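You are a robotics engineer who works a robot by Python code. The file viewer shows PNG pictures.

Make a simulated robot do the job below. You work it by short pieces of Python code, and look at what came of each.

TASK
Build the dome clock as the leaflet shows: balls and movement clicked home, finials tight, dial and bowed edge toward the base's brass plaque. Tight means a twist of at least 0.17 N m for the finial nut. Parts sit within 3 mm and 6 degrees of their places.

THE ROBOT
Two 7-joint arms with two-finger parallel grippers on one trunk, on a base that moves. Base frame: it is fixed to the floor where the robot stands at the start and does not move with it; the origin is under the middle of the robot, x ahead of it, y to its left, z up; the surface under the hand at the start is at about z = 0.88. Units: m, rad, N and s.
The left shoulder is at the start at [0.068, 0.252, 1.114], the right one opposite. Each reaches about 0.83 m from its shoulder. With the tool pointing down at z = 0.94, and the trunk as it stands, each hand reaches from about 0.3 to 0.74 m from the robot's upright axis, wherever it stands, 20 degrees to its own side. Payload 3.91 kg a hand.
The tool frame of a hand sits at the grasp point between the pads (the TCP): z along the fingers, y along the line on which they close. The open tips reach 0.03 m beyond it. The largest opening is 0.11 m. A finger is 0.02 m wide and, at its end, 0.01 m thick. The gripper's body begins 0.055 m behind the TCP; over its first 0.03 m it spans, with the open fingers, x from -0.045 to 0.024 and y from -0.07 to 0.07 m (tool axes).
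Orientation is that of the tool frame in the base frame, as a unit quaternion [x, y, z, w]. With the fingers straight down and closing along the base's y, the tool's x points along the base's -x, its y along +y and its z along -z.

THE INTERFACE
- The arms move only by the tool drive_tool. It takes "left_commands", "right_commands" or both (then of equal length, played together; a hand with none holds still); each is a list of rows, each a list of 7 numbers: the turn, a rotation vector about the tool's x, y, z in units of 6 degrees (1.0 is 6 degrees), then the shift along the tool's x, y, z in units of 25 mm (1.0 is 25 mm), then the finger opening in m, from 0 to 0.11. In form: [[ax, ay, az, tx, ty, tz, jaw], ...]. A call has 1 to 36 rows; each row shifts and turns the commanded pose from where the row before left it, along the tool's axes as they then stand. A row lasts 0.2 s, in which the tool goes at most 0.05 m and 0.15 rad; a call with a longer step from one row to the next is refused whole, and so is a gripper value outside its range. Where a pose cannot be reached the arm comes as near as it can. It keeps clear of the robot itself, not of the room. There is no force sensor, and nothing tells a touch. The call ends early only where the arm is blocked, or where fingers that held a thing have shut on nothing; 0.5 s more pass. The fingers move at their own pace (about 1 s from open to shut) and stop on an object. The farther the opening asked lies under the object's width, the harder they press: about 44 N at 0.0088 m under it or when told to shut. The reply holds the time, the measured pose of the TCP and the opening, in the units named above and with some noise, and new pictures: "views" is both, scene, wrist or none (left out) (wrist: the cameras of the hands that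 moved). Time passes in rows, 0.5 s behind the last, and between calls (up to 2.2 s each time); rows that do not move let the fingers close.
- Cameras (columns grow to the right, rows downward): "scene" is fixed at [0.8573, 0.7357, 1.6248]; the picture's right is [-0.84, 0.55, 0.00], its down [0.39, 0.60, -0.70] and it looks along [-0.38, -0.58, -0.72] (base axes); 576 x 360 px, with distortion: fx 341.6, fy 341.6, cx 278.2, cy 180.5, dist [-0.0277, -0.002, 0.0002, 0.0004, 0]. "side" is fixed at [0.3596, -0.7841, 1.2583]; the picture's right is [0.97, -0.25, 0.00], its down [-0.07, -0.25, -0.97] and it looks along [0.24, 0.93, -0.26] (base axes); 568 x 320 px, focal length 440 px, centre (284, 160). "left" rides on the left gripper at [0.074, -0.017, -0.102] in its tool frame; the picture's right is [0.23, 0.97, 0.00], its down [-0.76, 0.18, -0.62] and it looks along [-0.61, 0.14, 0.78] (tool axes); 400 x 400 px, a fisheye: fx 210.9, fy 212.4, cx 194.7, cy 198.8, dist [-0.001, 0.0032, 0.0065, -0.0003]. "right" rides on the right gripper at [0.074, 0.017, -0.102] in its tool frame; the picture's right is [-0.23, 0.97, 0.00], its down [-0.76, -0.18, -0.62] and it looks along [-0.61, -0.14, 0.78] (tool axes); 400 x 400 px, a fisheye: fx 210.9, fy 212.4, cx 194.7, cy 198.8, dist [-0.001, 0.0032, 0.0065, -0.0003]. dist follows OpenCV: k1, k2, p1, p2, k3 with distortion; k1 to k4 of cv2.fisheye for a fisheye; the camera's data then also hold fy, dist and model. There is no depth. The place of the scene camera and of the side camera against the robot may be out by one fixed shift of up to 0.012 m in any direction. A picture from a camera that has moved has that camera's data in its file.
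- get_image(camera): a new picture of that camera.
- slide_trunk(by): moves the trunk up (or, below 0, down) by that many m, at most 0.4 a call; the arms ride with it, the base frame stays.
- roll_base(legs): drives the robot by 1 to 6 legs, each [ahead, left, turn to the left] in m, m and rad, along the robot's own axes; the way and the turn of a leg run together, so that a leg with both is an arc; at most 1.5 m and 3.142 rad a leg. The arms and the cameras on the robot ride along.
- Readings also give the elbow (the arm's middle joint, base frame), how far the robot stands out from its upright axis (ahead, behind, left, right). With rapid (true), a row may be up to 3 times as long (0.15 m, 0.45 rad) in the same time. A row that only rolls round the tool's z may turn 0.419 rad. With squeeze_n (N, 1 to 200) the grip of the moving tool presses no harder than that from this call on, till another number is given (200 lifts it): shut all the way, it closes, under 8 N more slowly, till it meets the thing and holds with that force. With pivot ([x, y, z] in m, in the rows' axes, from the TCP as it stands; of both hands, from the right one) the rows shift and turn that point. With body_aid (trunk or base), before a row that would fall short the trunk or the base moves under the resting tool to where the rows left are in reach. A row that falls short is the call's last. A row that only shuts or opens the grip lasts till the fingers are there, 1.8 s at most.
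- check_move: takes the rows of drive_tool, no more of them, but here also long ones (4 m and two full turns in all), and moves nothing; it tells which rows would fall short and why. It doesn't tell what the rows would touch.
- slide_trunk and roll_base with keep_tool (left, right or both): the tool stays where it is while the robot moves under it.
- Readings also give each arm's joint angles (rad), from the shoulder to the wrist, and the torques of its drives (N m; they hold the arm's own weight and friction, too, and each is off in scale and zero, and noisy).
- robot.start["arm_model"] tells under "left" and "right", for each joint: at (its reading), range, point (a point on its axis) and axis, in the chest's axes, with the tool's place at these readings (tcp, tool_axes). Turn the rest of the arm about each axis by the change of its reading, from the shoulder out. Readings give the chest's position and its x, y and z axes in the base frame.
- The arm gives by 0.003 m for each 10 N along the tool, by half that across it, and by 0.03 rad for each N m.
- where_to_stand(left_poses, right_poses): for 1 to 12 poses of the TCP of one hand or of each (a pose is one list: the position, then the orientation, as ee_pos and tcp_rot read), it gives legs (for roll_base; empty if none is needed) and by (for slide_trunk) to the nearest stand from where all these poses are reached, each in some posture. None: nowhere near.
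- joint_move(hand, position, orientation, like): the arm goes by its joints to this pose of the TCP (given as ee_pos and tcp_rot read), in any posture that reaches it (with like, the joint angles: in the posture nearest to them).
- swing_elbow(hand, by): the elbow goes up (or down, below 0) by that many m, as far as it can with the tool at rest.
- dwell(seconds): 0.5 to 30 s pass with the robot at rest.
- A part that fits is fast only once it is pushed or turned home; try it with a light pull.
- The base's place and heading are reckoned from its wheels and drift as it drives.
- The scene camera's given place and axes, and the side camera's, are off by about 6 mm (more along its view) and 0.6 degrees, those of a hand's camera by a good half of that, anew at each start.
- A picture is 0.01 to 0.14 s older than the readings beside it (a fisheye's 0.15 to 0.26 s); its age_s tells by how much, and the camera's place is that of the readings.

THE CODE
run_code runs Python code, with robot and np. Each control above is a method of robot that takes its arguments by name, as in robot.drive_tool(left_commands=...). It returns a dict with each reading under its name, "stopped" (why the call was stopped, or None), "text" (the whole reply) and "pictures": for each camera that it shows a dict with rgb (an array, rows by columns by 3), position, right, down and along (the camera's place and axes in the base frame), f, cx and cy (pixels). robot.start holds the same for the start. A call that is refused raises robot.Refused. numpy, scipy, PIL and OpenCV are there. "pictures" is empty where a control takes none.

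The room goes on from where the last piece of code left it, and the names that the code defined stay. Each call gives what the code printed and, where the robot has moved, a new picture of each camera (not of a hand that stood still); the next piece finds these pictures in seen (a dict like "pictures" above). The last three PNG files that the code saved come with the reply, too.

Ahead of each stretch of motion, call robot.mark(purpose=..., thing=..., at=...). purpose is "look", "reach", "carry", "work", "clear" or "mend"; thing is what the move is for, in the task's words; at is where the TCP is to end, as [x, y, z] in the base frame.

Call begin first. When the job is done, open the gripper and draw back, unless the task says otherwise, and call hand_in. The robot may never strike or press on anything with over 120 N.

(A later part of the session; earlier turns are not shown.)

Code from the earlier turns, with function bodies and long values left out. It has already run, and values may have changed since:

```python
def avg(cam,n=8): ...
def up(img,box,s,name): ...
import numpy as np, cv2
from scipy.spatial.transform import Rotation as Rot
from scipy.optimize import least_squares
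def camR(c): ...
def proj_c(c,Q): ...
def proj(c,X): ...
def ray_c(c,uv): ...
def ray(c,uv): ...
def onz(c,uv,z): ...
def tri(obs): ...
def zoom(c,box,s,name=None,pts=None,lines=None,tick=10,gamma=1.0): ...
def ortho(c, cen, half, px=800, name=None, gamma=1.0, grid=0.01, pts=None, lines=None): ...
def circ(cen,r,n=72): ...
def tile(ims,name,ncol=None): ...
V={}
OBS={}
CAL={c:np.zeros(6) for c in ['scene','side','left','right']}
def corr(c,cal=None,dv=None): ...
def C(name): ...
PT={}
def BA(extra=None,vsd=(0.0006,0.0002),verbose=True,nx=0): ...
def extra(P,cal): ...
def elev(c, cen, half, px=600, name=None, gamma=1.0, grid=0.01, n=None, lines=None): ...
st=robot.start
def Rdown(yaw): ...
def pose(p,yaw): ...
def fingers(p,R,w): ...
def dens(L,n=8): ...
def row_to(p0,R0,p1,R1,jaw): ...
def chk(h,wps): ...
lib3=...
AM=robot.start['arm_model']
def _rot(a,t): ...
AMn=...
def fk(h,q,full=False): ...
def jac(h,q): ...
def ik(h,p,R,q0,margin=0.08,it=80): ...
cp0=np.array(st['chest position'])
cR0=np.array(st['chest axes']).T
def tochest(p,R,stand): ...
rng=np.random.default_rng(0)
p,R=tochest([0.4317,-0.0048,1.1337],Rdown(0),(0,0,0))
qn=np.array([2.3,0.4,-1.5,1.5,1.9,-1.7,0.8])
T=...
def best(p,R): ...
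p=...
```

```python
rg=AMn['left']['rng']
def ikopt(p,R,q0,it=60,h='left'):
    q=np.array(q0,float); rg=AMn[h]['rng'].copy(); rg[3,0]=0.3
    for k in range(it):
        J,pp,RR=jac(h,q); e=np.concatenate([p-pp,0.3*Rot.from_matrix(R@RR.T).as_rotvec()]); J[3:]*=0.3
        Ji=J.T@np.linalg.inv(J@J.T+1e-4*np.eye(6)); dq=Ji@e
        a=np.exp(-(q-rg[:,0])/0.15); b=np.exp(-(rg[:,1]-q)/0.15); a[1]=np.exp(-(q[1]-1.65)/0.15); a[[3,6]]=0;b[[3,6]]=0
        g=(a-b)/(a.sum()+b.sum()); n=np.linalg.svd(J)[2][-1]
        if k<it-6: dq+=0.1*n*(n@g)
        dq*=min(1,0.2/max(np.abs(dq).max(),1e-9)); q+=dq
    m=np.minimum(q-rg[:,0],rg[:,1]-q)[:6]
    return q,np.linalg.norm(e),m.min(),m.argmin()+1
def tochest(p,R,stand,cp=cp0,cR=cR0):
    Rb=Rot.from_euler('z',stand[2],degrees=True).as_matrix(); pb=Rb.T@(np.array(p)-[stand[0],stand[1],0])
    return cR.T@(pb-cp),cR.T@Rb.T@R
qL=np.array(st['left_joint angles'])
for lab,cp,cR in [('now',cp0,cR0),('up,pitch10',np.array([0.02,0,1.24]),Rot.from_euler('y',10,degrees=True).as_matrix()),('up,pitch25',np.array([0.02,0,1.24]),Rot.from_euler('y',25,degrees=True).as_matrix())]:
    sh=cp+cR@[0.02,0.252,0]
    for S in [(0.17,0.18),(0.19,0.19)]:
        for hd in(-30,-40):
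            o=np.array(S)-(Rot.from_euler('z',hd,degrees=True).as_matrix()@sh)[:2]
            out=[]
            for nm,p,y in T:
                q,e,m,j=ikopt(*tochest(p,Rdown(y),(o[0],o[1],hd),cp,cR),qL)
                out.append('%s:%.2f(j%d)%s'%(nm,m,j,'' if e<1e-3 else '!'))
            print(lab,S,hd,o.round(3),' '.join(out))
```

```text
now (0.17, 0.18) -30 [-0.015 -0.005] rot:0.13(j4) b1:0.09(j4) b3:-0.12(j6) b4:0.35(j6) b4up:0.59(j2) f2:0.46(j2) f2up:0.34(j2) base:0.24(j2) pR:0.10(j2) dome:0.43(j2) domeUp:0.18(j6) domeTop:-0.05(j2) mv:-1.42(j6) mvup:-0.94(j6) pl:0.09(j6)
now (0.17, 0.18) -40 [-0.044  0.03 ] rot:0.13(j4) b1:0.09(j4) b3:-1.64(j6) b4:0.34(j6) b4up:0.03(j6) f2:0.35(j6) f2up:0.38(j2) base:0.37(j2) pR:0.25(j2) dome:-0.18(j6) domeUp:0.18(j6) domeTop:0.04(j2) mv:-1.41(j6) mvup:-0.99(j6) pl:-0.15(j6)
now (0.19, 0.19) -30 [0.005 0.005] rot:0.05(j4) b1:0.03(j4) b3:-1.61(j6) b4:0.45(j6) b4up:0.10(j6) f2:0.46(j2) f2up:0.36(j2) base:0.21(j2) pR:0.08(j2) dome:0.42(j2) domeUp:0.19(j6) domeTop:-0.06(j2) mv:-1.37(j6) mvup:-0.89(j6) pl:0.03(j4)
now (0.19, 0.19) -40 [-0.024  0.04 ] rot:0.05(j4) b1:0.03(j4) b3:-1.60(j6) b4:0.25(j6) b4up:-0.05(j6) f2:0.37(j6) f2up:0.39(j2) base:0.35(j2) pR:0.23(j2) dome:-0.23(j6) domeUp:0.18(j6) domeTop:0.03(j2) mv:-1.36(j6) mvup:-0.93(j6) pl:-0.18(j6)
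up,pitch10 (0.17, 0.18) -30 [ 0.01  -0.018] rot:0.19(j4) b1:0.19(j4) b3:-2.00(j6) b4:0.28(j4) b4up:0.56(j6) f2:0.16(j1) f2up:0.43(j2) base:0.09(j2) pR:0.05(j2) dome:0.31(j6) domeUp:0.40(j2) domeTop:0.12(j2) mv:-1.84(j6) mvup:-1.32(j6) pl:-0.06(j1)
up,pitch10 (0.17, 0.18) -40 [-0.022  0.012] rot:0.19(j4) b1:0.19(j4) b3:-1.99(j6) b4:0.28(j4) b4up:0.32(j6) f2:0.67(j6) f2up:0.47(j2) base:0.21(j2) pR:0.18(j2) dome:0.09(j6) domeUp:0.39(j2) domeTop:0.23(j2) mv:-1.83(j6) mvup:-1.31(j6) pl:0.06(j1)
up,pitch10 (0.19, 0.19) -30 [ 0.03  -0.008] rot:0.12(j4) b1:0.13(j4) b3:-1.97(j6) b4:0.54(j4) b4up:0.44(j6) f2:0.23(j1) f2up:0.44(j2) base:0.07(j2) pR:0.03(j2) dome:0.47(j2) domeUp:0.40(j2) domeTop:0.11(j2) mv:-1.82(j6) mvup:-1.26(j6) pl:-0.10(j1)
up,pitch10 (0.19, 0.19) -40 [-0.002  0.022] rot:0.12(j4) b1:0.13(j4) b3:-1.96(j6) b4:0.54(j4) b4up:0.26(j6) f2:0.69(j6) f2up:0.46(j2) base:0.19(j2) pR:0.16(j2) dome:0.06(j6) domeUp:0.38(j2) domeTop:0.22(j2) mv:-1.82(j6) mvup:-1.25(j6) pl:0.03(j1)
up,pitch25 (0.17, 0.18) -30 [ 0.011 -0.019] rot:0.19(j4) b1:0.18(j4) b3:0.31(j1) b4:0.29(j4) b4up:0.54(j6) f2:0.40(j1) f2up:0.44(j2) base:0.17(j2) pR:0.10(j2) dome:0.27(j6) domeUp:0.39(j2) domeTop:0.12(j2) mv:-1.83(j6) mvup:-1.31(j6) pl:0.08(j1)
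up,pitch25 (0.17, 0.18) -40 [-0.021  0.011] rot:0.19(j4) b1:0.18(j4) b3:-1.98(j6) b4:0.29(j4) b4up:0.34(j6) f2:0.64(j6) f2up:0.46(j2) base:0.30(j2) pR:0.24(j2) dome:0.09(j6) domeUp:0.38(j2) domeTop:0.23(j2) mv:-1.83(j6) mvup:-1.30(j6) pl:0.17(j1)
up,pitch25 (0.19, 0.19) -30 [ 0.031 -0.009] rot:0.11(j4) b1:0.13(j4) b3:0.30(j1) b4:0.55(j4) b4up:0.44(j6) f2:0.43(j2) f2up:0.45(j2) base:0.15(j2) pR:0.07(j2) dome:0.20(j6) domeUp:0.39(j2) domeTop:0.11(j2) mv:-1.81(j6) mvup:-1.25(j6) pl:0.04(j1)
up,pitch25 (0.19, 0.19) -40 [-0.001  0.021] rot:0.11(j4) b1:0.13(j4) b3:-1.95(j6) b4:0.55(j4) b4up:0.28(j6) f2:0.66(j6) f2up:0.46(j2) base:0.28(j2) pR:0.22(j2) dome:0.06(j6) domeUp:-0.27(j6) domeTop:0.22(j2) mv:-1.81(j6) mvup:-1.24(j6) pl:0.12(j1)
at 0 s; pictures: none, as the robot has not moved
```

```python
lib4=r'''
_,R0z,P0z,A0z=fk('left',np.zeros(7),True)
SH=P0z[1]; _p0=fk('left',np.zeros(7))[0]; WOFF=R0z.T@(P0z[5]-_p0)
_q4=np.linspace(0.2,2.9,400); _W=np.array([fk('left',[0,0,0,a,0,0,0],True)[2][5]-SH for a in _q4]); _d=np.linalg.norm(_W,axis=1)
_k=np.argmax(_d)
def wrap(a,lo): return (a-lo)%(2*np.pi)+lo
def aik(p,R,br):
    W=p+R@WOFF-SH; d=np.linalg.norm(W)
    if d>_d[_k] or d<_d[-1]: return None
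    q4=np.interp(-d,-_d[_k:],_q4[_k:]); W0=np.array([np.interp(q4,_q4,_W[:,i]) for i in range(3)])
    ax=np.cross(W0,W); Ra=Rot.from_rotvec(ax/np.linalg.norm(ax)*np.arctan2(np.linalg.norm(ax),W0@W))
    ph=np.linspace(-np.pi,np.pi,360,endpoint=False); Rs=Rot.from_rotvec(ph[:,None]*W/d)*Ra
    def dec(Rm,axes,alt):
        A=np.round(axes); ii=np.abs(A).argmax(1); sg=A[np.arange(3),ii]; seq=''.join('XYZ'[i] for i in ii)
        e=Rm.as_euler(seq)
        if alt: e=np.stack([e[:,0]+np.pi,(-e[:,1] if seq[0]==seq[2] else np.pi-e[:,1]),e[:,2]+np.pi],1)
        return e*sg
    qs=dec(Rs,A0z[:3],br=='flip')
    Rw=(Rs*Rot.from_rotvec(A0z[3]*q4)).inv()*Rot.from_matrix(R@R0z.T)
    qw=dec(Rw,A0z[4:],False)
    if qw[0,1]>0: qw=dec(Rw,A0z[4:],True)
    Q=np.concatenate([qs,np.full((360,1),q4),qw],1)
    mid=AMn['left']['rng'].mean(1)
    return wrap(Q,mid-np.pi)
def bestq(p,R,br):
    Q=aik(p,R,br)
    if Q is None: return -9,0,None
    rg=AMn['left']['rng'].copy(); rg[1,0]=-0.05; rg[3,0]=0.3
    M=np.minimum(Q-rg[:,0],rg[:,1]-Q); M[:,6]=np.abs(Q[:,1]-np.pi/2)
    i=M.min(1).argmax(); return M[i].min(),M[i].argmin()+1,Q[i]
'''
open('lib4.py','w').write(lib4); exec(lib4)
print(A0z.round(2),WOFF,_d.max(),np.interp(2.513,_q4,_d))
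p,R=fk('left',qL); Q=aik(p,R,'flip'); print(Q[np.abs(Q-qL).sum(1).argmin()],qL)
import warnings; warnings.filterwarnings('ignore')
for stand in [(0,0,0),(0,0,-10),(0,0,-20),(0,0,-30),(-0.04,0.03,-40),(0.06,-0.08,0),(0.09,-0.08,0),(0.15,-0.1,17),(0.05,-0.05,-10)]:
    for br in('flip','norm'):
        print(stand,br,' '.join('%s:%.2f(%d)'%((nm,)+bestq(*tochest(p,Rdown(y),stand),br)[:2]) for nm,p,y in T))
```

```text
[[ 0. -1.  0.]
 [ 1.  0. -0.]
 [ 0.  0.  1.]
 [ 0. -1.  0.]
 [ 0.  0.  1.]
 [ 0. -1.  0.]
 [ 0.  0.  1.]] [-0.0001  0.     -0.1899] 0.6427953294614355 0.2560117093351871
[ 0.5116  2.1928  0.6205  2.1657  2.4257 -1.6408  0.8309] [ 0.517  2.197  0.613  2.166  2.428 -1.637  0.827]
(0, 0, 0) flip rot:0.30(2) b1:0.01(2) b3:0.50(2) b4:-9.00(0) b4up:-9.00(0) f2:-9.00(0) f2up:-9.00(0) base:-0.52(2) pR:-0.71(2) dome:-0.02(2) domeUp:-9.00(0) domeTop:-9.00(0) mv:0.22(4) mvup:0.35(4) pl:0.35(4)
(0, 0, 0) norm rot:0.49(4) b1:0.53(4) b3:0.24(7) b4:-9.00(0) b4up:-9.00(0) f2:-9.00(0) f2up:-9.00(0) base:0.11(2) pR:-0.08(2) dome:0.38(6) domeUp:-9.00(0) domeTop:-9.00(0) mv:0.20(6) mvup:0.10(6) pl:0.35(4)
(0, 0, -10) flip rot:0.33(4) b1:0.25(2) b3:0.47(4) b4:0.03(4) b4up:0.38(2) f2:0.04(2) f2up:-0.12(2) base:-0.25(2) pR:-0.42(2) dome:0.29(6) domeUp:0.04(6) domeTop:-0.55(2) mv:0.14(4) mvup:0.26(4) pl:0.22(4)
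(0, 0, -10) norm rot:0.33(4) b1:0.35(4) b3:0.25(7) b4:0.03(4) b4up:0.39(4) f2:0.57(4) f2up:0.30(3) base:0.37(2) pR:0.20(2) dome:0.31(6) domeUp:0.07(6) domeTop:0.06(2) mv:0.14(4) mvup:0.02(6) pl:0.21(7)
(0, 0, -20) flip rot:0.18(4) b1:0.19(4) b3:0.40(4) b4:0.46(4) b4up:0.49(7) f2:0.35(2) f2up:0.22(2) base:0.01(2) pR:-0.15(2) dome:0.43(6) domeUp:0.16(2) domeTop:-0.26(2) mv:0.10(4) mvup:0.20(4) pl:0.11(4)
(0, 0, -20) norm rot:0.18(4) b1:0.19(4) b3:0.32(6) b4:0.46(4) b4up:0.51(2) f2:0.59(6) f2up:0.26(6) base:0.61(6) pR:0.46(2) dome:0.18(6) domeUp:0.00(2) domeTop:0.06(6) mv:0.10(4) mvup:0.10(2) pl:0.11(4)
(0, 0, -30) flip rot:0.07(4) b1:0.04(4) b3:0.20(2) b4:0.39(7) b4up:0.48(7) f2:0.49(2) f2up:0.36(2) base:0.28(2) pR:0.12(2) dome:0.47(2) domeUp:0.20(6) domeTop:-0.01(2) mv:-0.09(2) mvup:0.08(6) pl:0.05(4)
(0, 0, -30) norm rot:0.07(4) b1:0.04(4) b3:0.39(4) b4:0.60(4) b4up:0.52(6) f2:0.32(3) f2up:0.13(6) base:0.55(4) pR:0.47(6) dome:0.17(6) domeUp:0.08(6) domeTop:0.02(6) mv:0.11(4) mvup:0.20(4) pl:0.05(4)
(-0.04, 0.03, -40) flip rot:0.11(4) b1:0.08(4) b3:0.06(2) b4:0.41(2) b4up:0.46(5) f2:0.50(2) f2up:0.39(6) base:0.44(1) pR:0.30(2) dome:0.45(6) domeUp:0.20(2) domeTop:0.06(6) mv:0.03(2) mvup:0.02(2) pl:0.09(4)
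(-0.04, 0.03, -40) norm rot:0.11(4) b1:0.08(4) b3:0.43(4) b4:0.49(4) b4up:0.49(1) f2:0.40(2) f2up:0.22(2) base:0.55(6) pR:0.43(1) dome:0.33(2) domeUp:0.15(6) domeTop:-0.02(6) mv:0.14(4) mvup:0.23(4) pl:0.09(4)
(0.06, -0.08, 0) flip rot:0.28(4) b1:0.23(4) b3:0.49(7) b4:-9.00(0) b4up:0.08(4) f2:0.02(2) f2up:-0.10(2) base:-0.23(2) pR:-0.38(2) dome:0.26(2) domeUp:0.03(2) domeTop:-0.43(2) mv:0.26(4) mvup:0.35(4) pl:0.25(4)
(0.06, -0.08, 0) norm rot:0.28(4) b1:0.23(4) b3:0.23(6) b4:-9.00(0) b4up:0.08(4) f2:0.60(6) f2up:0.32(1) base:0.40(2) pR:0.24(2) dome:0.32(6) domeUp:0.07(1) domeTop:0.08(1) mv:0.26(4) mvup:0.01(6) pl:0.22(6)
(0.09, -0.08, 0) flip rot:0.17(4) b1:0.13(4) b3:0.49(2) b4:0.24(1) b4up:0.38(2) f2:0.13(2) f2up:0.02(2) base:-0.21(2) pR:-0.36(2) dome:0.32(2) domeUp:0.09(2) domeTop:-0.38(2) mv:0.20(4) mvup:0.28(4) pl:0.16(4)
(0.09, -0.08, 0) norm rot:0.17(4) b1:0.13(4) b3:0.26(7) b4:0.25(4) b4up:0.44(3) f2:0.61(3) f2up:0.31(1) base:0.42(2) pR:0.26(2) dome:0.29(1) domeUp:0.04(6) domeTop:0.08(1) mv:0.20(4) mvup:0.01(6) pl:0.16(4)
(0.15, -0.1, 17) flip rot:0.24(4) b1:0.06(2) b3:0.50(7) b4:-9.00(0) b4up:-0.03(2) f2:-0.21(2) f2up:-0.31(2) base:-0.48(2) pR:-0.62(2) dome:0.05(2) domeUp:-0.13(2) domeTop:-0.58(2) mv:0.27(4) mvup:0.35(4) pl:0.23(4)
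(0.15, -0.1, 17) norm rot:0.24(4) b1:0.18(4) b3:0.24(7) b4:-9.00(0) b4up:0.20(4) f2:0.42(2) f2up:0.30(2) base:0.15(2) pR:0.00(2) dome:0.37(6) domeUp:0.12(1) domeTop:0.04(2) mv:0.21(6) mvup:0.04(1) pl:0.23(4)
(0.05, -0.05, -10) flip rot:0.16(4) b1:0.13(4) b3:0.45(4) b4:0.40(4) b4up:0.49(7) f2:0.27(2) f2up:0.16(6) base:-0.08(2) pR:-0.23(2) dome:0.40(2) domeUp:0.15(6) domeTop:-0.29(2) mv:0.15(4) mvup:0.24(4) pl:0.12(4)
(0.05, -0.05, -10) norm rot:0.16(4) b1:0.13(4) b3:0.35(1) b4:0.40(4) b4up:0.45(1) f2:0.60(6) f2up:0.28(1) base:0.54(2) pR:0.39(2) dome:0.23(6) domeUp:-0.01(6) domeTop:0.07(1) mv:0.15(4) mvup:0.05(2) pl:0.12(4)
at 0 s; pictures: none, as the robot has not moved
```

```python
LOG=[]
def note(r):
    global LAST
    LAST=r; LOG.append({k:v for k,v in r.items() if k!='pictures'}); return r
robot.mark(purpose='reach',thing='pendulum rotor',at=[0.458,0.229,0.94])
r=note(robot.slide_trunk(by=0.11)); print(r['text'])
for h in('left','right'):
    for i in range(3):
        g=robot.get_image(camera=h); p=g['pictures'][h]; print(h,p['position'],p['right'],p['along'],list(g.keys()))
    R=Rot.from_quat(r[h+'_tcp_rot']).as_matrix(); print(r[h+'_ee_pos'],r[h+'_tcp_rot'],R.T@(p['position']-r[h+'_ee_pos']))
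```

```text
t: 1.9
left_ee_pos: [0.3121, 0.2997, 1.2866]
left_tcp_rot: [0.0, 1.0, -0.001, -0.001]
left_gripper_width: 0.1102
left_joint angles: [0.188, 2.327, 0.508, 2.075, 2.423, -1.511, 0.702]
left_joint torques: [6.39, 5.41, 6.77, -5.3, 0.27, -0.1, 0.0]
left_elbow: [0.0624, 0.4839, 1.4708]
right_ee_pos: [0.4325, 0.0044, 1.2425]
right_tcp_rot: [0.0, 1.0, -0.002, -0.002]
right_gripper_width: 0.1099
right_joint angles: [1.967, 0.112, -1.164, 1.438, 1.686, -2.014, 1.388]
right_joint torques: [17.41, 0.41, 9.08, 0.31, 0.06, -0.22, -0.07]
right_elbow: [0.3529, -0.2597, 1.2972]
trunk travel left (down, up): [-0.489, 0.026]
robot x, y, heading: [0.0012, -0.0011, 0.001]
stands out: [0.48, 0.28, 0.565, 0.333]
chest position: [0.0073, 0.0002, 1.2389]
chest axes: [[0.9719, -0.0001, -0.2355], [0.0001, 1.0, -0.0001], [0.2355, 0.0, 0.9719]]
left [0.2382 0.2829 1.3889] [-0.2265  0.974  -0.0034] [ 0.6055  0.1381 -0.7838] ['stopped', 'text', 'taken', 'pictures']
left [0.2382 0.2829 1.3889] [-0.2265  0.974  -0.0034] [ 0.6055  0.1381 -0.7838] ['stopped', 'text', 'taken', 'pictures']
left [0.2382 0.2829 1.3889] [-0.2265  0.974  -0.0034] [ 0.6055  0.1381 -0.7838] ['stopped', 'text', 'taken', 'pictures']
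[0.3121, 0.2997, 1.2866] [0.0, 1.0, -0.001, -0.001] [ 0.0741 -0.017  -0.1021]
right [0.3604 0.0207 1.3434] [ 0.2286  0.9735 -0.0041] [ 0.6045 -0.1453 -0.7832] ['stopped', 'text', 'taken', 'pictures']
right [0.3604 0.0207 1.3434] [ 0.2286  0.9735 -0.0041] [ 0.6045 -0.1453 -0.7832] ['stopped', 'text', 'taken', 'pictures']
right [0.3604 0.0207 1.3434] [ 0.2286  0.9735 -0.0041] [ 0.6045 -0.1453 -0.7832] ['stopped', 'text', 'taken', 'pictures']
[0.4325, 0.0044, 1.2425] [0.0, 1.0, -0.002, -0.002] [ 0.0725  0.0159 -0.1007]
at 2 s; pictures: scene, right, left, side
```

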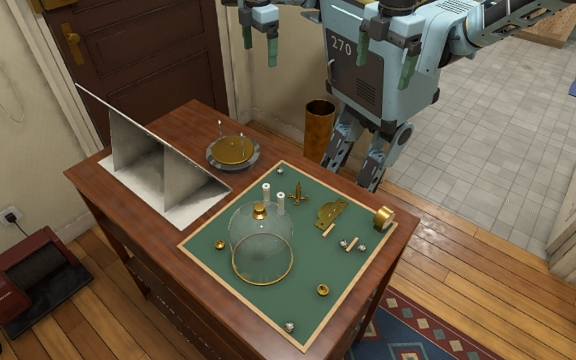

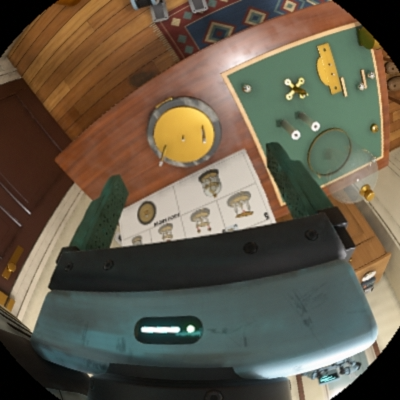

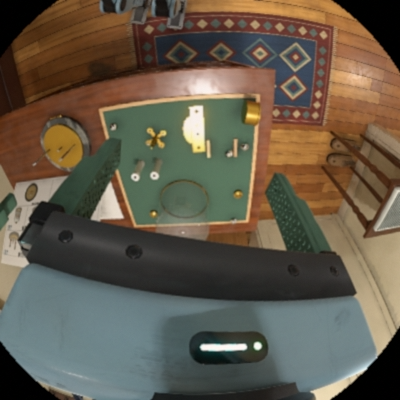

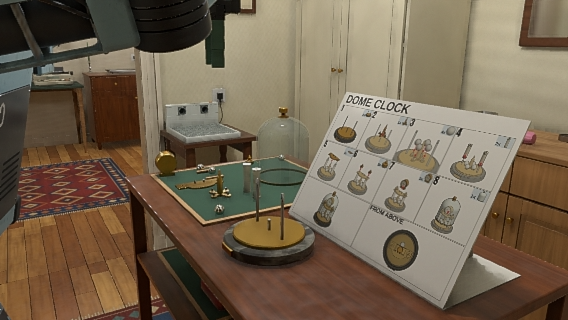

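```python
def grab(cam,name,n=5):
    p,_=avg(cam,n); V[name]=dict(p,cam=cam); return V[name]
grab('left','left1');grab('right','right1');grab('side','side1');grab('scene','scene1')
R1=LAST
cp1=np.array(LAST['chest position']); cR1=Rot.from_matrix(np.array(LAST['chest axes']).T).as_matrix()
def bestq2(p,R):
    Qs=[aik(p,R,b) for b in('norm','flip')]
    if Qs[0] is None: return -9,0,None
    Q=np.vstack(Qs); rg=AMn['left']['rng'].copy(); rg[1,0]=-0.05; rg[3,0]=0.3; rg[0,0]=1.2
    M=np.minimum(Q-rg[:,0],rg[:,1]-Q)[:,:6]
    i=M.min(1).argmax(); return M[i].min(),M[i].argmin()+1,Q[i]
for stand in [(0.05,-0.02,-20),(0.06,-0.02,-20),(0.07,-0.04,-15),(0.08,-0.04,-15),(0.10,-0.05,-10),(0.14,-0.06,0),(0.04,-0.02,-25)]:
    sh=Rot.from_euler('z',stand[2],degrees=True).apply(cp1+cR1@SH)+[stand[0],stand[1],0]
    print(stand,sh.round(3),' '.join('%s:%.2f(%d)'%((nm,)+bestq2(*tochest(p,Rdown(y),stand,cp1,cR1))[:2]) for nm,p,y in T))
    print('      flip',' '.join('%s:%.2f(%d)'%((nm,)+bestq(*tochest(p,Rdown(y),stand,cp1,cR1),'flip')[:2]) for nm,p,y in T))
for nm,p,y in T: print(nm,y,bestq2(*tochest(p,Rdown(y),(0.06,-0.02,-20),cp1,cR1))[2].round(2))
```

```text
(0.05, -0.02, -20) [0.161 0.208 1.234] rot:0.21(4) b1:0.24(4) b3:0.47(4) b4:0.39(4) b4up:0.60(3) f2:0.58(1) f2up:0.47(6) base:0.62(2) pR:0.51(2) dome:0.43(6) domeUp:0.19(6) domeTop:0.38(1) mv:0.15(4) mvup:0.05(4) pl:0.18(4)
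      flip rot:0.21(4) b1:0.24(4) b3:0.47(4) b4:0.02(1) b4up:0.47(7) f2:0.13(2) f2up:0.35(2) base:-0.05(2) pR:-0.12(1) dome:0.50(2) domeUp:0.39(2) domeTop:-0.07(2) mv:0.15(4) mvup:0.05(4) pl:0.18(4)
(0.06, -0.02, -20) [0.171 0.208 1.234] rot:0.17(4) b1:0.21(4) b3:0.44(4) b4:0.48(4) b4up:0.60(6) f2:0.59(1) f2up:0.47(6) base:0.62(2) pR:0.52(2) dome:0.42(6) domeUp:0.17(6) domeTop:0.38(6) mv:0.13(4) mvup:0.03(4) pl:0.15(4)
      flip rot:0.17(4) b1:0.21(4) b3:0.44(4) b4:0.10(1) b4up:0.47(5) f2:0.15(2) f2up:0.37(2) base:-0.05(1) pR:-0.11(2) dome:0.50(2) domeUp:0.40(6) domeTop:-0.06(2) mv:0.13(4) mvup:0.03(4) pl:0.15(4)
(0.07, -0.04, -15) [0.161 0.197 1.234] rot:0.21(4) b1:0.23(4) b3:0.50(4) b4:0.31(4) b4up:0.62(6) f2:0.58(1) f2up:0.49(6) base:0.57(2) pR:0.46(2) dome:0.46(6) domeUp:0.23(6) domeTop:0.38(6) mv:0.18(4) mvup:0.08(4) pl:0.20(4)
      flip rot:0.21(4) b1:0.21(1) b3:0.49(2) b4:-0.05(1) b4up:0.42(1) f2:0.09(1) f2up:0.29(2) base:-0.09(2) pR:-0.17(2) dome:0.49(7) domeUp:0.38(2) domeTop:-0.11(2) mv:0.18(4) mvup:0.08(4) pl:0.20(4)
(0.08, -0.04, -15) [0.171 0.197 1.234] rot:0.18(4) b1:0.19(4) b3:0.47(4) b4:0.42(4) b4up:0.61(6) f2:0.59(1) f2up:0.48(3) base:0.58(2) pR:0.47(2) dome:0.45(3) domeUp:0.21(6) domeTop:0.38(1) mv:0.16(4) mvup:0.06(4) pl:0.17(4)
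      flip rot:0.18(4) b1:0.19(4) b3:0.47(4) b4:0.02(1) b4up:0.49(1) f2:0.11(2) f2up:0.32(1) base:-0.09(2) pR:-0.16(2) dome:0.49(2) domeUp:0.38(2) domeTop:-0.10(2) mv:0.16(4) mvup:0.06(4) pl:0.17(4)
(0.1, -0.05, -10) [0.17  0.194 1.234] rot:0.18(4) b1:0.20(4) b3:0.48(4) b4:0.39(4) b4up:0.62(6) f2:0.59(3) f2up:0.50(6) base:0.51(2) pR:0.39(2) dome:0.48(3) domeUp:0.26(6) domeTop:0.39(6) mv:0.17(4) mvup:0.07(4) pl:0.18(4)
      flip rot:0.18(4) b1:0.16(1) b3:0.48(4) b4:-0.01(1) b4up:0.39(1) f2:0.07(1) f2up:0.25(2) base:-0.15(1) pR:-0.24(2) dome:0.50(7) domeUp:0.37(2) domeTop:-0.17(2) mv:0.17(4) mvup:0.07(4) pl:0.18(4)
(0.14, -0.06, 0) [0.167 0.192 1.234] rot:0.19(4) b1:0.20(4) b3:0.49(4) b4:0.34(4) b4up:0.63(6) f2:0.59(1) f2up:0.53(6) base:0.36(2) pR:0.22(2) dome:0.52(6) domeUp:0.34(1) domeTop:0.31(2) mv:0.18(4) mvup:0.08(4) pl:0.19(4)
      flip rot:0.19(4) b1:0.05(2) b3:0.49(2) b4:-0.06(1) b4up:0.26(1) f2:-0.04(2) f2up:0.10(2) base:-0.28(1) pR:-0.41(2) dome:0.37(2) domeUp:0.30(6) domeTop:-0.31(2) mv:0.18(4) mvup:0.08(4) pl:0.19(4)
(0.04, -0.02, -25) [0.171 0.197 1.234] rot:0.18(4) b1:0.20(4) b3:0.47(4) b4:0.42(4) b4up:0.62(2) f2:0.58(1) f2up:0.44(6) base:0.65(3) pR:0.62(2) dome:0.36(6) domeUp:0.11(2) domeTop:0.36(6) mv:0.16(4) mvup:0.06(4) pl:0.17(4)
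      flip rot:0.18(4) b1:0.20(4) b3:0.47(4) b4:0.08(1) b4up:0.42(7) f2:0.21(1) f2up:0.46(2) base:0.03(1) pR:-0.01(2) dome:0.49(7) domeUp:0.41(6) domeTop:0.04(2) mv:0.16(4) mvup:0.06(4) pl:0.17(4)
rot 0 [ 1.41  1.49 -1.55  2.34  1.28 -1.33  1.24]
b1 16 [ 1.43  1.1  -1.61  2.31  1.19 -1.41  1.88]
b3 -73 [ 2.05  2.12 -2.1   2.07  1.3  -1.35 -0.91]
b4 17 [ 1.77  0.56  2.08  0.78 -1.91 -1.21 -0.64]
b4up 17 [ 1.97  1.42 -1.93  1.07  1.69 -1.41  0.29]
f2 40 [ 1.79  0.97 -1.96  1.21  1.71 -1.19  1.27]
f2up 40 [ 2.31  0.97 -2.09  1.36  1.86 -1.54  1.36]
base 16 [ 1.83  0.57 -1.88  1.82  1.51 -1.28  1.89]
pR 0 [ 1.86  0.47 -1.68  1.69  1.6  -1.48  1.57]
dome 0 [ 2.38  1.34 -2.11  1.58  1.69 -1.59  0.55]
domeUp 0 [ 2.79  1.17 -2.25  1.54  1.91 -1.83  0.64]
domeTop 0 [ 2.59  0.48 -1.92  1.57  2.25 -1.63  1.34]
mv 17 [ 2.35  0.48  2.07  2.38 -1.36 -0.71 -2.18]
mvup 17 [ 2.93  0.13  1.89  2.48 -2.32 -0.53 -1.32]
pl 17 [ 2.28  0.14  2.41  2.36 -1.25 -0.62 -1.81]
at 2 s; pictures: none, as the robot has not moved
```

```python
robot.mark(purpose='reach',thing='pendulum rotor',at=[0.458,0.229,0.94])
r=note(robot.roll_base(legs=[[0.061,-0.012,-0.349]])); print(r['text'])
R2=r
grab('left','left2');grab('right','right2');grab('side','side2');grab('scene','scene2')
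for h in('left','right'):
    for rr,v in((st,'0'),(R1,'1'),(R2,'2')):
        R=Rot.from_quat(rr[h+'_tcp_rot']).as_matrix(); c=V[h+v]
        print(h,R.T@(c['position']-rr[h+'_ee_pos']),(R.T@camR(c)).T.ravel())
```

```text
t: 3.8
left_ee_pos: [0.4535, 0.1522, 1.2872]
left_tcp_rot: [0.173, 0.985, -0.002, 0.0]
left_gripper_width: 0.1102
left_joint angles: [0.19, 2.325, 0.508, 2.075, 2.423, -1.511, 0.702]
left_joint torques: [6.67, 5.58, 6.65, -5.16, 0.2, -0.08, -0.05]
left_elbow: [0.283, 0.4147, 1.4744]
right_ee_pos: [0.4656, -0.1671, 1.2422]
right_tcp_rot: [0.174, 0.985, -0.001, -0.001]
right_gripper_width: 0.1099
right_joint angles: [1.967, 0.11, -1.162, 1.44, 1.688, -2.012, 1.389]
right_joint torques: [18.15, 0.84, 9.31, -0.13, 0.03, -0.17, -0.11]
right_elbow: [0.2997, -0.3897, 1.2994]
trunk travel left (down, up): [-0.488, 0.026]
robot x, y, heading: [0.0602, -0.0216, -0.352]
stands out: [0.479, 0.28, 0.565, 0.333]
chest position: [0.0627, -0.0255, 1.2398]
chest axes: [[0.9131, -0.3337, -0.2342], [0.3433, 0.9392, 0.0001], [0.2199, -0.0805, 0.9722]]
left [ 0.0737 -0.0171 -0.1026] [ 0.2276  0.9738  0.0008 -0.7602  0.1782 -0.6248 -0.6085  0.1416  0.7808]
left [ 0.0741 -0.017  -0.1021] [ 0.2265  0.974   0.0019 -0.7617  0.1784 -0.6229 -0.6071  0.1396  0.7823]
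left [ 0.073  -0.0163 -0.1029] [ 0.2252  0.9743  0.0004 -0.76    0.1759 -0.6257 -0.6097  0.1406  0.7801]
right [ 0.074   0.015  -0.1027] [-0.2277  0.9737  0.0001 -0.7614 -0.178  -0.6234 -0.607  -0.1421  0.7819]
right [ 0.0725  0.0159 -0.1007] [-0.2286  0.9735 -0.0007 -0.7606 -0.1791 -0.624  -0.6076 -0.1421  0.7814]
right [ 0.0728  0.0183 -0.1052] [-0.2291  0.9734  0.0019 -0.7621 -0.1782 -0.6225 -0.6056 -0.1441  0.7827]
at 4 s; pictures: scene, right, left, side
```

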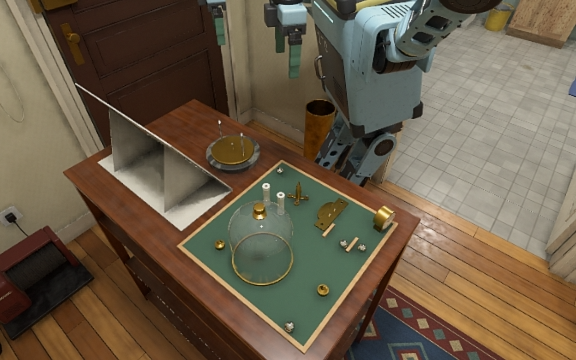

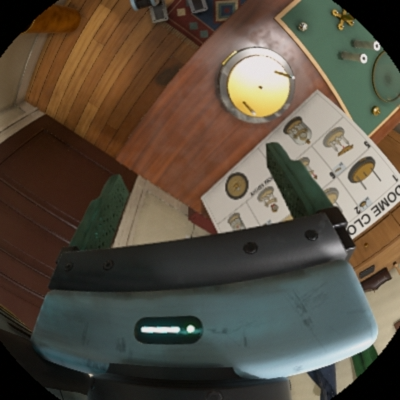

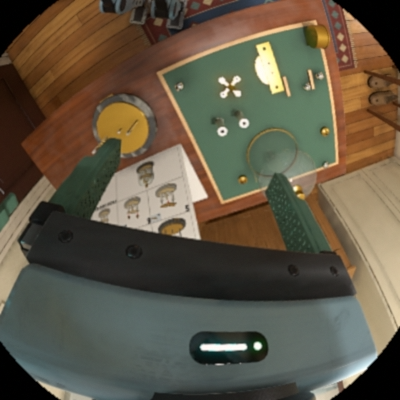

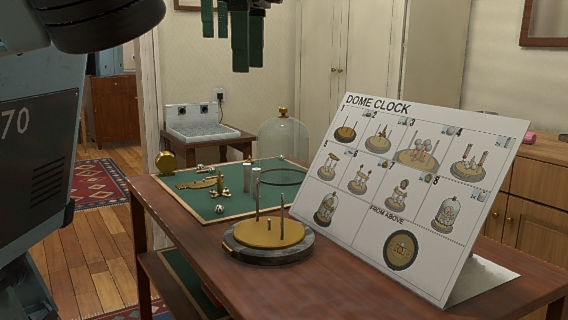

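```python
lib5=r'''
from scipy.ndimage import map_coordinates, gaussian_filter1d
def _mount(s):
    a=np.radians(13.15); b=np.radians(38.6)
    rt=np.array([s*np.sin(a),np.cos(a),0]); al=np.array([-np.sin(b)*np.cos(a),s*np.sin(b)*np.sin(a),np.cos(b)])
    return np.array([0.0737,-s*0.017,-0.1024]),np.array([rt,np.cross(al,rt),al]).T
MOUNT={'left':_mount(1),'right':_mount(-1)}
PAR={}; PRI={}; BLK={}
def par(n,v,sd=None,mu=None):
    v=np.atleast_1d(np.array(v,float))
    PAR[n]=v; PRI[n]=(v.copy() if mu is None else np.atleast_1d(np.array(mu,float)),np.ones(len(v))*(1.0 if sd is None else np.array(sd)))
def rv(v): return cv2.Rodrigues(np.array(v,float))[0]
def Rz(a): c,s=np.cos(a),np.sin(a); return np.array([[c,-s,0],[s,c,0],[0,0,1.]])
POSE={}
def addpose(n,r,h,old=False,sd=(0.002,0.0005)):
    POSE[n]=(np.array(r[h+'_ee_pos']),Rot.from_quat(r[h+'_tcp_rot']).as_matrix(),old,r[h+'_gripper_width']); par('dv_'+n,np.zeros(6),[sd[0]]*3+[sd[1]]*3)
def tpose(n,P=PAR):
    p,R,old,_=POSE[n]; d=P['dv_'+n]; p=p+d[3:]; R=rv(d[:3])@R
    if old: o=P['odo']; Z=Rz(o[2]); p=Z@p+[o[0],o[1],0]; R=Z@R
    return p,R
def pdeps(n): return ['dv_'+n]+(['odo'] if POSE[n][2] else [])
def vdeps(v):
    c=V[v]['cam']; return ['cal_'+c,'in_'+c]+(pdeps(V[v].get('pose',v)) if c in MOUNT else [])
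def campose(v,P):
    c=V[v]; cal=P['cal_'+c['cam']]
    if c['cam'] in MOUNT:
        p,R=tpose(c.get('pose',v),P); t,M=MOUNT[c['cam']]; return p+R@(t+cal[3:]),R@M@rv(cal[:3])
    if 'R0' not in c: c['R0']=camR(c)
    return c['position']+c['R0']@cal[3:],c['R0']@rv(cal[:3])
def intr(v,P):
    c=V[v]; k=P['in_'+c['cam']]; return dict(f=c['f']*(1+k[0]),fy=c.get('fy',c['f'])*(1+k[0]),cx=c['cx']+k[1]*200,cy=c['cy']+k[2]*200,model=c.get('model'),dist=c.get('dist'))
def pj(v,X,P=PAR):
    p,R=campose(v,P); return proj_c(intr(v,P),(np.atleast_2d(X)-p)@R)
def C(v):
    p,R=campose(v,PAR); d=dict(V[v]); d.update(intr(v,PAR)); d['position']=p; d['right'],d['down'],d['along']=R.T; return d
FE={}  # feature -> (deps, fn(P))
def free(n,X): par('X_'+n,X,0.05); FE[n]=(['X_'+n],lambda P:P['X_'+n])
def F(n): return FE[n][1](PAR)
def ob(v,n,uv,sd=0.4):
    uv=np.array(uv,float); BLK[(v,n)]=(list(dict.fromkeys(vdeps(v)+FE[n][0])),lambda P:(pj(v,FE[n][1](P),P)[0]-uv)/sd,sd)
def solve(it=4,show=(),thr=2.5):
    global COV,IDX
    names=list(PAR); IDX={}; o=0
    for n in names: IDX[n]=np.arange(o,o+len(PAR[n])); o+=len(PAR[n])
    for k in range(it):
        H=np.zeros((o,o)); g=np.zeros(o)
        for n in names: mu,sd=PRI[n]; H[IDX[n],IDX[n]]+=1/sd**2; g[IDX[n]]+=(PAR[n]-mu)/sd**2
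        for key,(deps,f,sd) in BLK.items():
            r=f(PAR); J=[]
            for n in deps:
                for i in range(len(PAR[n])):
                    PAR[n][i]+=1e-6; J.append((f(PAR)-r)/1e-6); PAR[n][i]-=1e-6
            J=np.array(J).T; w=1/np.sqrt(1+(r/2)**2); ii=np.concatenate([IDX[n] for n in deps])
            H[np.ix_(ii,ii)]+=J.T@(J*w[:,None]); g[ii]+=J.T@(w*r)
        COV=np.linalg.inv(H); d=-COV@g
        for n in names: PAR[n]+=d[IDX[n]]
    for key,(deps,f,sd) in BLK.items():
        r=f(PAR)
        if np.sqrt(np.mean(r**2))>thr*0.8: print('  big',key,(r*sd).round(1) if len(r)<5 else 'rms %.2f'%np.sqrt(np.mean((r*sd)**2)))
    for n in show: print(n,(PAR[n]*1e3).round(1),'+-',(np.sqrt(np.diag(COV)[IDX[n]])*1e3).round(1))
def unc(f,deps):
    r=f(PAR); J=[]
    for n in deps:
        for i in range(len(PAR[n])):
            PAR[n][i]+=1e-6; J.append((f(PAR)-r)/1e-6); PAR[n][i]-=1e-6
    J=np.array(J).T; ii=np.concatenate([IDX[n] for n in deps]); return r,np.sqrt(np.diag(J@COV[np.ix_(ii,ii)]@J.T))
def matpts(P,side,s,off=0):
    m=P['mat']; a=m[3]+side*np.pi/2; hw=np.where(side%2==0,m[4],m[5])+off
    return np.stack([m[0]+hw*np.cos(a)-s*np.sin(a),m[1]+hw*np.sin(a)+s*np.cos(a),0*s+m[2]],1)
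def samp(img,uv):
    return np.stack([map_coordinates(img[...,k],[uv[:,1],uv[:,0]],order=1,mode='constant') for k in range(3)],1)
def matobs(v,sd=0.45):
    img=V[v]['f32']; S=[];Sd=[];U=[];N=[]; t=np.arange(-5,5.01,0.25); cp,cR=campose(v,PAR)
    for side in range(4):
        for s in np.arange(-0.18,0.181,0.02):
            a=np.array([side]); X=matpts(PAR,a,np.array([s]))
            if ((X[0]-cp)@cR)[2]<0.05: continue
            u=pj(v,X)[0]; u2=pj(v,matpts(PAR,a,np.array([s+0.002])))[0]; uo=pj(v,matpts(PAR,a,np.array([s]),0.01))[0]
            if not(8<u[0]<img.shape[1]-8 and 8<u[1]<img.shape[0]-8): continue
            tg=(u2-u)/np.linalg.norm(u2-u); n=np.array([-tg[1],tg[0]]); w=n@(uo-u); n*=np.sign(w); w=abs(w)
            if w<2.2: continue
            pr=np.mean([samp(img,u+t[:,None]*n+k*tg) for k in(-2,-1,0,1,2)],0)
            y=pr.mean(1); g=gaussian_filter1d(y,2,order=1); i=np.argmax(g[8:-8])+8
            if g[i]<3 or g[i-1]>g[i] or g[i+1]>g[i]: continue
            gi,wo=pr[i-8],pr[i+6]
            if not(gi[1]>gi[0]+8 and wo[0]>wo[1]+10 and wo[0]>150): continue
            ww=np.maximum(g[i-6:i+7]-0.4*g[i],0); t0=(ww*t[i-6:i+7]).sum()/ww.sum()
            S.append(s);Sd.append(side);U.append(u+t0*n);N.append(n)
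    if len(S)<3: BLK.pop((v,'mat'),None); return 0
    S,Sd,U,N=map(np.array,(S,Sd,U,N)); b='eb_'+V[v]['cam']
    BLK[(v,'mat')]=(vdeps(v)+['mat',b],lambda P:(((pj(v,matpts(P,Sd,S),P)-U)*N).sum(1)+P[b][0]*1000)/sd,sd); return len(S)
def crops(items,name,half=8,s=14,ncol=6,gamma=0.8):
    # items: (view, feature or 3D point); the predicted place is the tile's middle; ticks each 1 px
    ims=[]; global CROP; CROP=[]
    for k,(v,n) in enumerate(items):
        u=pj(v,F(n) if isinstance(n,str) else n)[0]; W=int(2*half*s); CROP.append((v,n,u))
        M=np.array([[s,0,W/2-u[0]*s],[0,s,W/2-u[1]*s]]); o=cv2.warpAffine(V[v]['rgb'],M,(W,W),flags=cv2.INTER_CUBIC)
        o=np.ascontiguousarray((255*(o/255.)**gamma).astype(np.uint8)); c=W//2
        for a,b in((0,c-3*s),(c+3*s,W)): cv2.line(o,(a,c),(b,c),(0,255,255),1); cv2.line(o,(c,a),(c,b),(0,255,255),1)
        cv2.circle(o,(c,c),2,(255,0,0),-1); cv2.putText(o,'%d %s %s'%(k,v,n if isinstance(n,str) else ''),(3,14),0,0.45,(255,0,255),1); o[-1]=0;o[:,-1]=0; ims.append(o)
    CROP.append((W,s,ncol)); tile(ims,name,min(ncol,len(ims)))
def pick(d,sd=0.4):
    # d: tile index -> place in the tiled picture
    W,s,ncol=CROP[-1]
    for k,xy in d.items():
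        v,n,u=CROP[k]; o=(np.array(xy[:2])-[(k%ncol)*W+W/2,(k//ncol)*W+W/2])/s
        assert np.abs(o).max()<W/2/s,(k,o)
        ob(v,n,u+o,xy[2] if len(xy)>2 else sd)
'''
open('lib5.py','w').write(lib5); exec(lib5)
for c in('scene','side'): par('cal_'+c,CAL[c],[0.009]*3+[0.009,0.009,0.013],np.zeros(6))
for c in('left','right'): par('cal_'+c,np.zeros(6),[0.005]*3+[0.0025]*3)
for c in CAL: par('in_'+c,np.zeros(3),[0.003,0.004,0.004]); par('eb_'+c,0,0.0003)
par('odo',np.zeros(3),[0.003,0.003,0.006])
for h in('left','right'):
    addpose(h+'0',st,h,True); addpose(h+'1',R1,h,True); addpose(h+'2',R2,h)
par('base',[0.5214,-0.0424,0.9072,np.radians(16),0.0482,0.088,0.022],0.02)
def basept(P,s,h): b=P['base']; return np.array([b[0]-s*b[4]*np.sin(b[3]),b[1]+s*b[4]*np.cos(b[3]),b[2]+h*(b[5] if s else b[6])])
for k,s in(('R',-1),('C',0),('L',1)):
    for e,h in(('t',1),('f',0)): FE['p'+k+e]=(['base'],lambda P,s=s,h=h:basept(P,s,h))
for n in PT:
    if n not in FE: free(n,PT[n])
for v in OBS:
    for n,o in OBS[v].items():
        if n in FE: ob(v,n,o[:2],o[2] if len(o)>2 else 0.4)
for a,b in [('c1','c2'),('hN','hF'),('b1','b2'),('b1','b3'),('b1','b4')]:
    BLK[('z',a,b)]=(['X_'+a,'X_'+b],lambda P,a=a,b=b:np.array([P['X_'+a][2]-P['X_'+b][2]])/0.0002,1)
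par('fing',[0.03,0.01,0.0],[0.002,0.001,0.001])
def fingfe(pose,sx,sy):
    n='f%s%s@%s'%('+' if sx>0 else '-','+' if sy>0 else '-',pose)
    def fn(P):
        p,R=tpose(pose,P); g=P['fing']; return p+R@[sx*g[1],sy*(POSE[pose][3]/2+g[2]),g[0]]
    FE[n]=(pdeps(pose)+['fing'],fn); return n
for v,L in (('left0',[(1,-1,120.8,139.0),(-1,-1,119.6,163.0),(1,1,274.5,171.9),(-1,1,264.8,192.5)]),('right0',[(1,-1,118.9,173.7),(-1,-1,128.7,193.2),(1,1,265.3,143.2),(-1,1,266.3,167)])):
    for sx,sy,u,w in L: ob(v,fingfe(v,sx,sy),(u,w),0.5)
a=onz(C('scene0'),(303,345.4),0.8855); b=PT['mNRi']; cc=onz(C('scene0'),(182.5,245.1),0.8855)
par('mat',[*((a+b)/2),np.arctan2(*(cc-b)[1::-1]),np.linalg.norm(cc-b)/2,np.linalg.norm(a-cc)/2],0.02)
solve()
VS=['scene0','side0','left0','right0','left1','right1','left2','right2']
for i in range(2):
    print([matobs(v) for v in VS]); solve()
solve(show=['mat','base','odo','fing']+[k+c for c in CAL for k in('cal_','in_','eb_')]+['dv_'+v for v in VS[2:]])
print({v:round(float(np.std(BLK[(v,'mat')][1](PAR))*0.45),2) for v in VS if (v,'mat') in BLK})
crops([(v,n) for v in('left1','right1','left2','right2') for n in('c1','c2','hF','rt','pLt','pRt')],'a.png')
```

```text
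[71, 17, 40, 21, 46, 50, 67, 23]
[71, 17, 40, 21, 46, 51, 66, 23]
mat [546.6 314.9 890.1 300.7 198.4 189.2] +- [1.6 1.3 2.3 2.4 0.9 0.8]
base [521.5 -42.3 911.9 280.3  47.6  86.7  21.6] +- [1.6 1.1 2.3 6.4 0.4 0.7 0.7]
odo [ 1.7 -2.8 -1.2] +- [1.  1.3 2.1]
fing [28.4  9.7  0.6] +- [1.6 0.2 0.6]
cal_scene [ 1.4 -2.3  4.7  3.3  2.3 15.7] +- [3.5 3.2 2.3 3.1 3.3 4.4]
in_scene [ 0.2  1.3 -0.7] +- [2.8 3.7 3.8]
eb_scene [0.] +- [0.2]
cal_side [ -0.1  -1.  -11.2  -1.    6.4   3.2] +- [2.8 3.4 3.1 3.3 2.9 5.2]
in_side [-0.3 -0.2 -0.2] +- [2.9 3.9 3.9]
eb_side [-0.1] +- [0.2]
cal_left [-3.7 -1.8 -3.5 -2.4 -1.8  3.6] +- [3.  3.2 1.8 0.9 0.5 1.5]
in_left [-0.7  1.1 -1.3] +- [2.2 3.2 3.1]
eb_left [-0.3] +- [0.2]
cal_right [-4.9  4.5  0.5  3.4  2.4 -1.9] +- [3.3 3.3 1.9 1.  0.6 1.5]
in_right [-1.7 -0.6 -1.8] +- [2.5 3.1 3.2]
eb_right [-0.2] +- [0.2]
dv_left0 [ 0.2 -0.3 -0.7  0.5 -0.1 -0.5] +- [1.5 1.6 1.5 0.4 0.5 0.4]
dv_right0 [ 0.2 -0.2  0.2  0.1 -0.1  0.1] +- [1.6 1.7 1.5 0.4 0.4 0.5]
dv_left1 [ 0.5 -0.7  1.2 -0.4  0.1  0.6] +- [1.5 1.5 1.6 0.5 0.5 0.5]
dv_right1 [ 1.2 -1.5 -0.  -0.1  0.1  0.2] +- [1.5 1.6 1.6 0.5 0.4 0.5]
dv_left2 [-0.5  0.5 -0.4 -0.1  0.  -0.2] +- [1.6 1.7 1.7 0.5 0.5 0.5]
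dv_right2 [-0.5  0.8 -0.4  0.   0.1 -0.1] +- [1.6 1.7 1.7 0.5 0.5 0.5]
{'scene0': 0.05, 'side0': 0.03, 'left0': 0.1, 'right0': 0.27, 'left1': 0.1, 'right1': 0.15, 'left2': 0.08, 'right2': 0.08}
at 4 s; pictures: a.png
```

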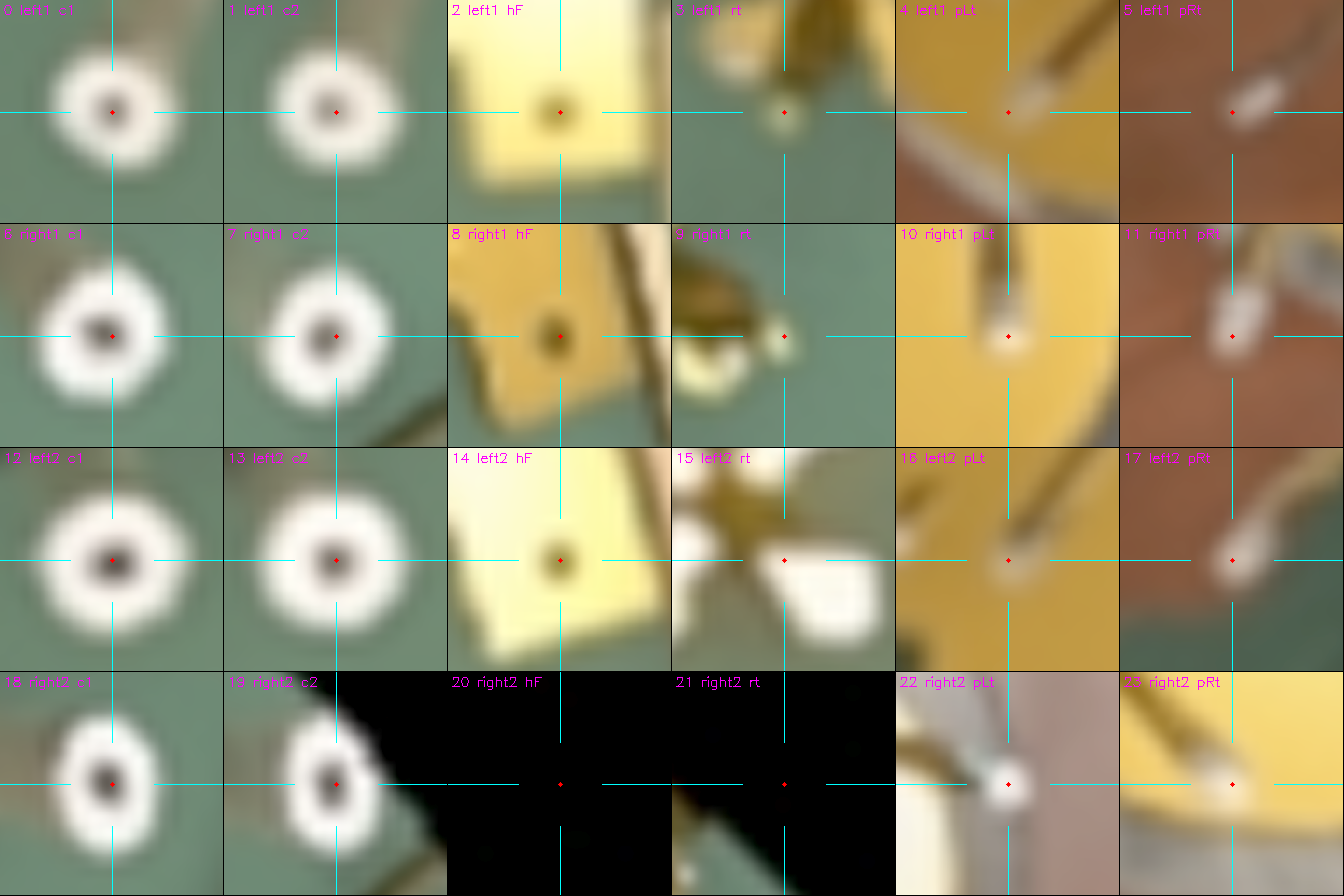

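```python
pick({0:(113,111),1:(333,110),2:(556,113),6:(103,334),7:(327,338),8:(556,338),12:(114,563),13:(334,562),14:(559,562),18:(107,784),19:(333,783),22:(1007,784),10:(1007,337),17:(1232,563),23:(1230,786)},0.35)
solve(show=['mat','base','X_rt'])
def chest(r=None):
    r=r or LAST; return np.array(r['chest position']),Rot.from_matrix(np.array(r['chest axes']).T).as_matrix()
cp,cR=chest()
tp=np.array([0.458,0.226,1.06]); tR=Rdown(0)
Q=np.vstack([aik(cR.T@(tp-cp),cR.T@tR,b) for b in('norm','flip')])
ok=np.all((Q>rg[:,0])&(Q<rg[:,1]),1)
like=np.array([1.9,1.45,-1.7,2.4,1.5,-1.55,1.2])
Qo=Q[ok]; Qo=Qo[np.argsort(np.linalg.norm(Qo-like,axis=1))][:4]; print(Qo)
q0=np.array(LAST['left_joint angles'])
for t in np.linspace(0,1,9):
    p,R,Pj,_=fk('left',q0+(Qo[0]-q0)*t,True); print((cR@p+cp).round(3),np.degrees(np.arccos(-(cR@R)[2,2])).round(1),(cR@Pj[3]+cp).round(2))
CUR={h:(np.array(LAST[h+'_ee_pos']),Rot.from_quat(LAST[h+'_tcp_rot']).as_matrix()) for h in('left','right')}
print(chk('right',[([0.31,-0.22,1.09],-20)]))
print(chk('left',[(tp,0),([0.458,0.226,0.94],0),([0.458,0.226,1.04],0),([0.521,-0.042,1.04],-29),([0.521,-0.042,0.96],-29)]))
```

```text
mat [546.9 315.2 889.9 300.5 198.6 189.3] +- [1.5 1.2 2.2 2.3 0.8 0.8]
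base [521.8 -42.4 911.5 280.   47.7  86.8  21.6] +- [1.2 0.8 2.2 5.1 0.3 0.7 0.7]
X_rt [459.  225.  955.9] +- [1.4 1.1 2.1]
[[ 2.1636  1.5351 -1.8767  2.3895  1.6162 -1.5963  1.2032]
 [ 1.7147  1.5363 -1.4203  2.3895  1.6112 -1.613   1.204 ]
 [ 2.5168  1.5277 -2.2373  2.3895  1.6212 -1.5796  1.2025]
 [ 1.3172  1.5308 -1.0153  2.3895  1.6061 -1.6297  1.2046]]
[0.452 0.152 1.288] 0.3 [0.28 0.41 1.47]
[0.462 0.222 1.275] 2.8 [0.24 0.45 1.44]
[0.461 0.274 1.246] 4.6 [0.22 0.49 1.4 ]
[0.457 0.303 1.206] 6.6 [0.21 0.51 1.36]
[0.455 0.307 1.163] 8.7 [0.21 0.53 1.31]
[0.455 0.293 1.124] 9.8 [0.23 0.53 1.27]
[0.455 0.268 1.094] 9.0 [0.26 0.53 1.25]
[0.456 0.243 1.073] 5.8 [0.29 0.52 1.24]
[0.458 0.226 1.06 ] 0.0 [0.32 0.5  1.24]
every row is in reach
left hand would fall short: row 5 (row 5: joint 1, 2 at its end (1 is at the shoulder); short by 0.04 m and 0.0 rad; another posture of the arm reaches the last pose; with body_aid the robot looks for a place from which the rows are in reach)
at 4 s; pictures: scene, side
```

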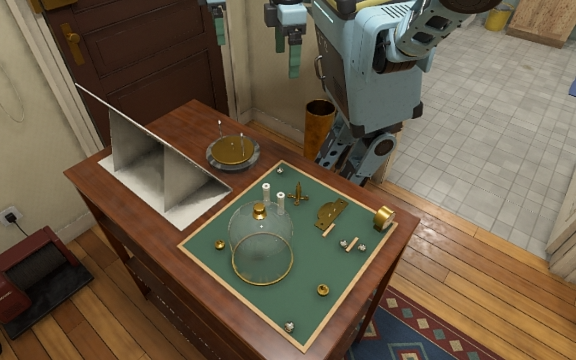

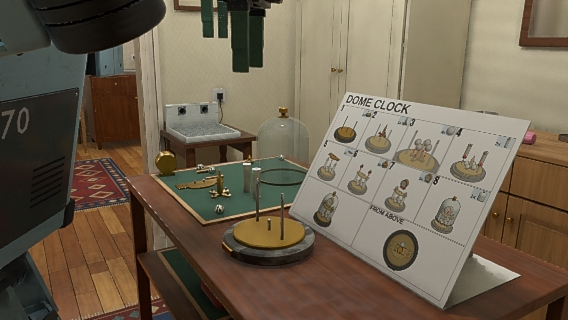

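```python
robot.mark(purpose='reach',thing='pendulum rotor',at=[0.459,0.225,0.94])
tp=np.array([0.459,0.225,1.06])
ps=pose(tp,0)
r=note(robot.joint_move(hand='left',position=ps[:3],orientation=ps[3:],like=[1.9,1.535,-1.6,2.39,1.61,-1.6,1.2])); print(r['text'])
CUR['left']=(tp,Rdown(0))
NV=[3]
def look(h='left',n=4,quiet=False,fixed=()):
    k=NV[0]; NV[0]+=1; v=h[0].upper()+str(k)
    grab(h,v,n); addpose(v,LAST,h)
    for c in fixed: grab(c,c+str(k),3)
    m=matobs(v); solve(2); m=matobs(v); solve(2)
    if not quiet: print(v,'mat pts',m,'rms',round(float(np.std(BLK[(v,'mat')][1](PAR))*0.45),2) if m else None,'dv',(PAR['dv_'+v]*1e3).round(1))
    return v
v=look(fixed=('side','scene'))
solve(show=['mat','base','X_rt','cal_left','fing'])
crops([(v,n) for n in('c1','c2','hF','hN','rt','b1')]+[('side3',fingfe(v,sx,sy)) for sx in(-1,1) for sy in(-1,1)]+[('scene3',fingfe(v,sx,-1)) for sx in(-1,1)],'a.png',half=14,s=8)
```

```text
t: 8.3
left_ee_pos: [0.4592, 0.2242, 1.0612]
left_tcp_rot: [-0.001, 1.0, -0.001, 0.0]
left_gripper_width: 0.1102
left_joint angles: [1.752, 1.527, -1.464, 2.388, 1.609, -1.611, 1.215]
left_joint torques: [5.57, 0.36, 8.18, -1.44, 0.03, 0.16, -0.04]
left_elbow: [0.3261, 0.5, 1.2355]
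right_ee_pos: [0.4652, -0.1666, 1.2436]
right_tcp_rot: [0.174, 0.985, -0.001, 0.0]
right_gripper_width: 0.1099
right_joint angles: [1.963, 0.112, -1.164, 1.44, 1.686, -2.011, 1.388]
right_joint torques: [17.31, 1.34, 8.99, -0.31, -0.11, -0.04, -0.15]
right_elbow: [0.2951, -0.3872, 1.3017]
trunk travel left (down, up): [-0.488, 0.026]
robot x, y, heading: [0.0603, -0.0216, -0.352]
stands out: [0.477, 0.28, 0.651, 0.333]
chest position: [0.0628, -0.0233, 1.2409]
chest axes: [[0.9138, -0.3342, -0.2307], [0.3435, 0.9392, 0.0], [0.2166, -0.0792, 0.973]]
L3 mat pts 28 rms 0.1 dv [-1.6  0.3  1.4  0.1 -0.2 -0.2]
mat [546.3 315.2 890.8 300.  198.4 189.1] +- [1.2 0.9 1.9 2.1 0.7 0.7]
base [521.1 -41.9 912.2 279.9  47.7  86.7  21.6] +- [1.1 0.7 1.9 5.  0.3 0.7 0.7]
X_rt [458.5 225.3 956.6] +- [1.2 0.9 1.9]
cal_left [-3.5 -1.6 -3.8 -2.  -1.9  3.4] +- [2.8 3.1 1.7 0.9 0.5 1.5]
fing [28.8  9.8  1. ] +- [1.5 0.2 0.6]
at 8 s; pictures: scene, left, side, a.png
```

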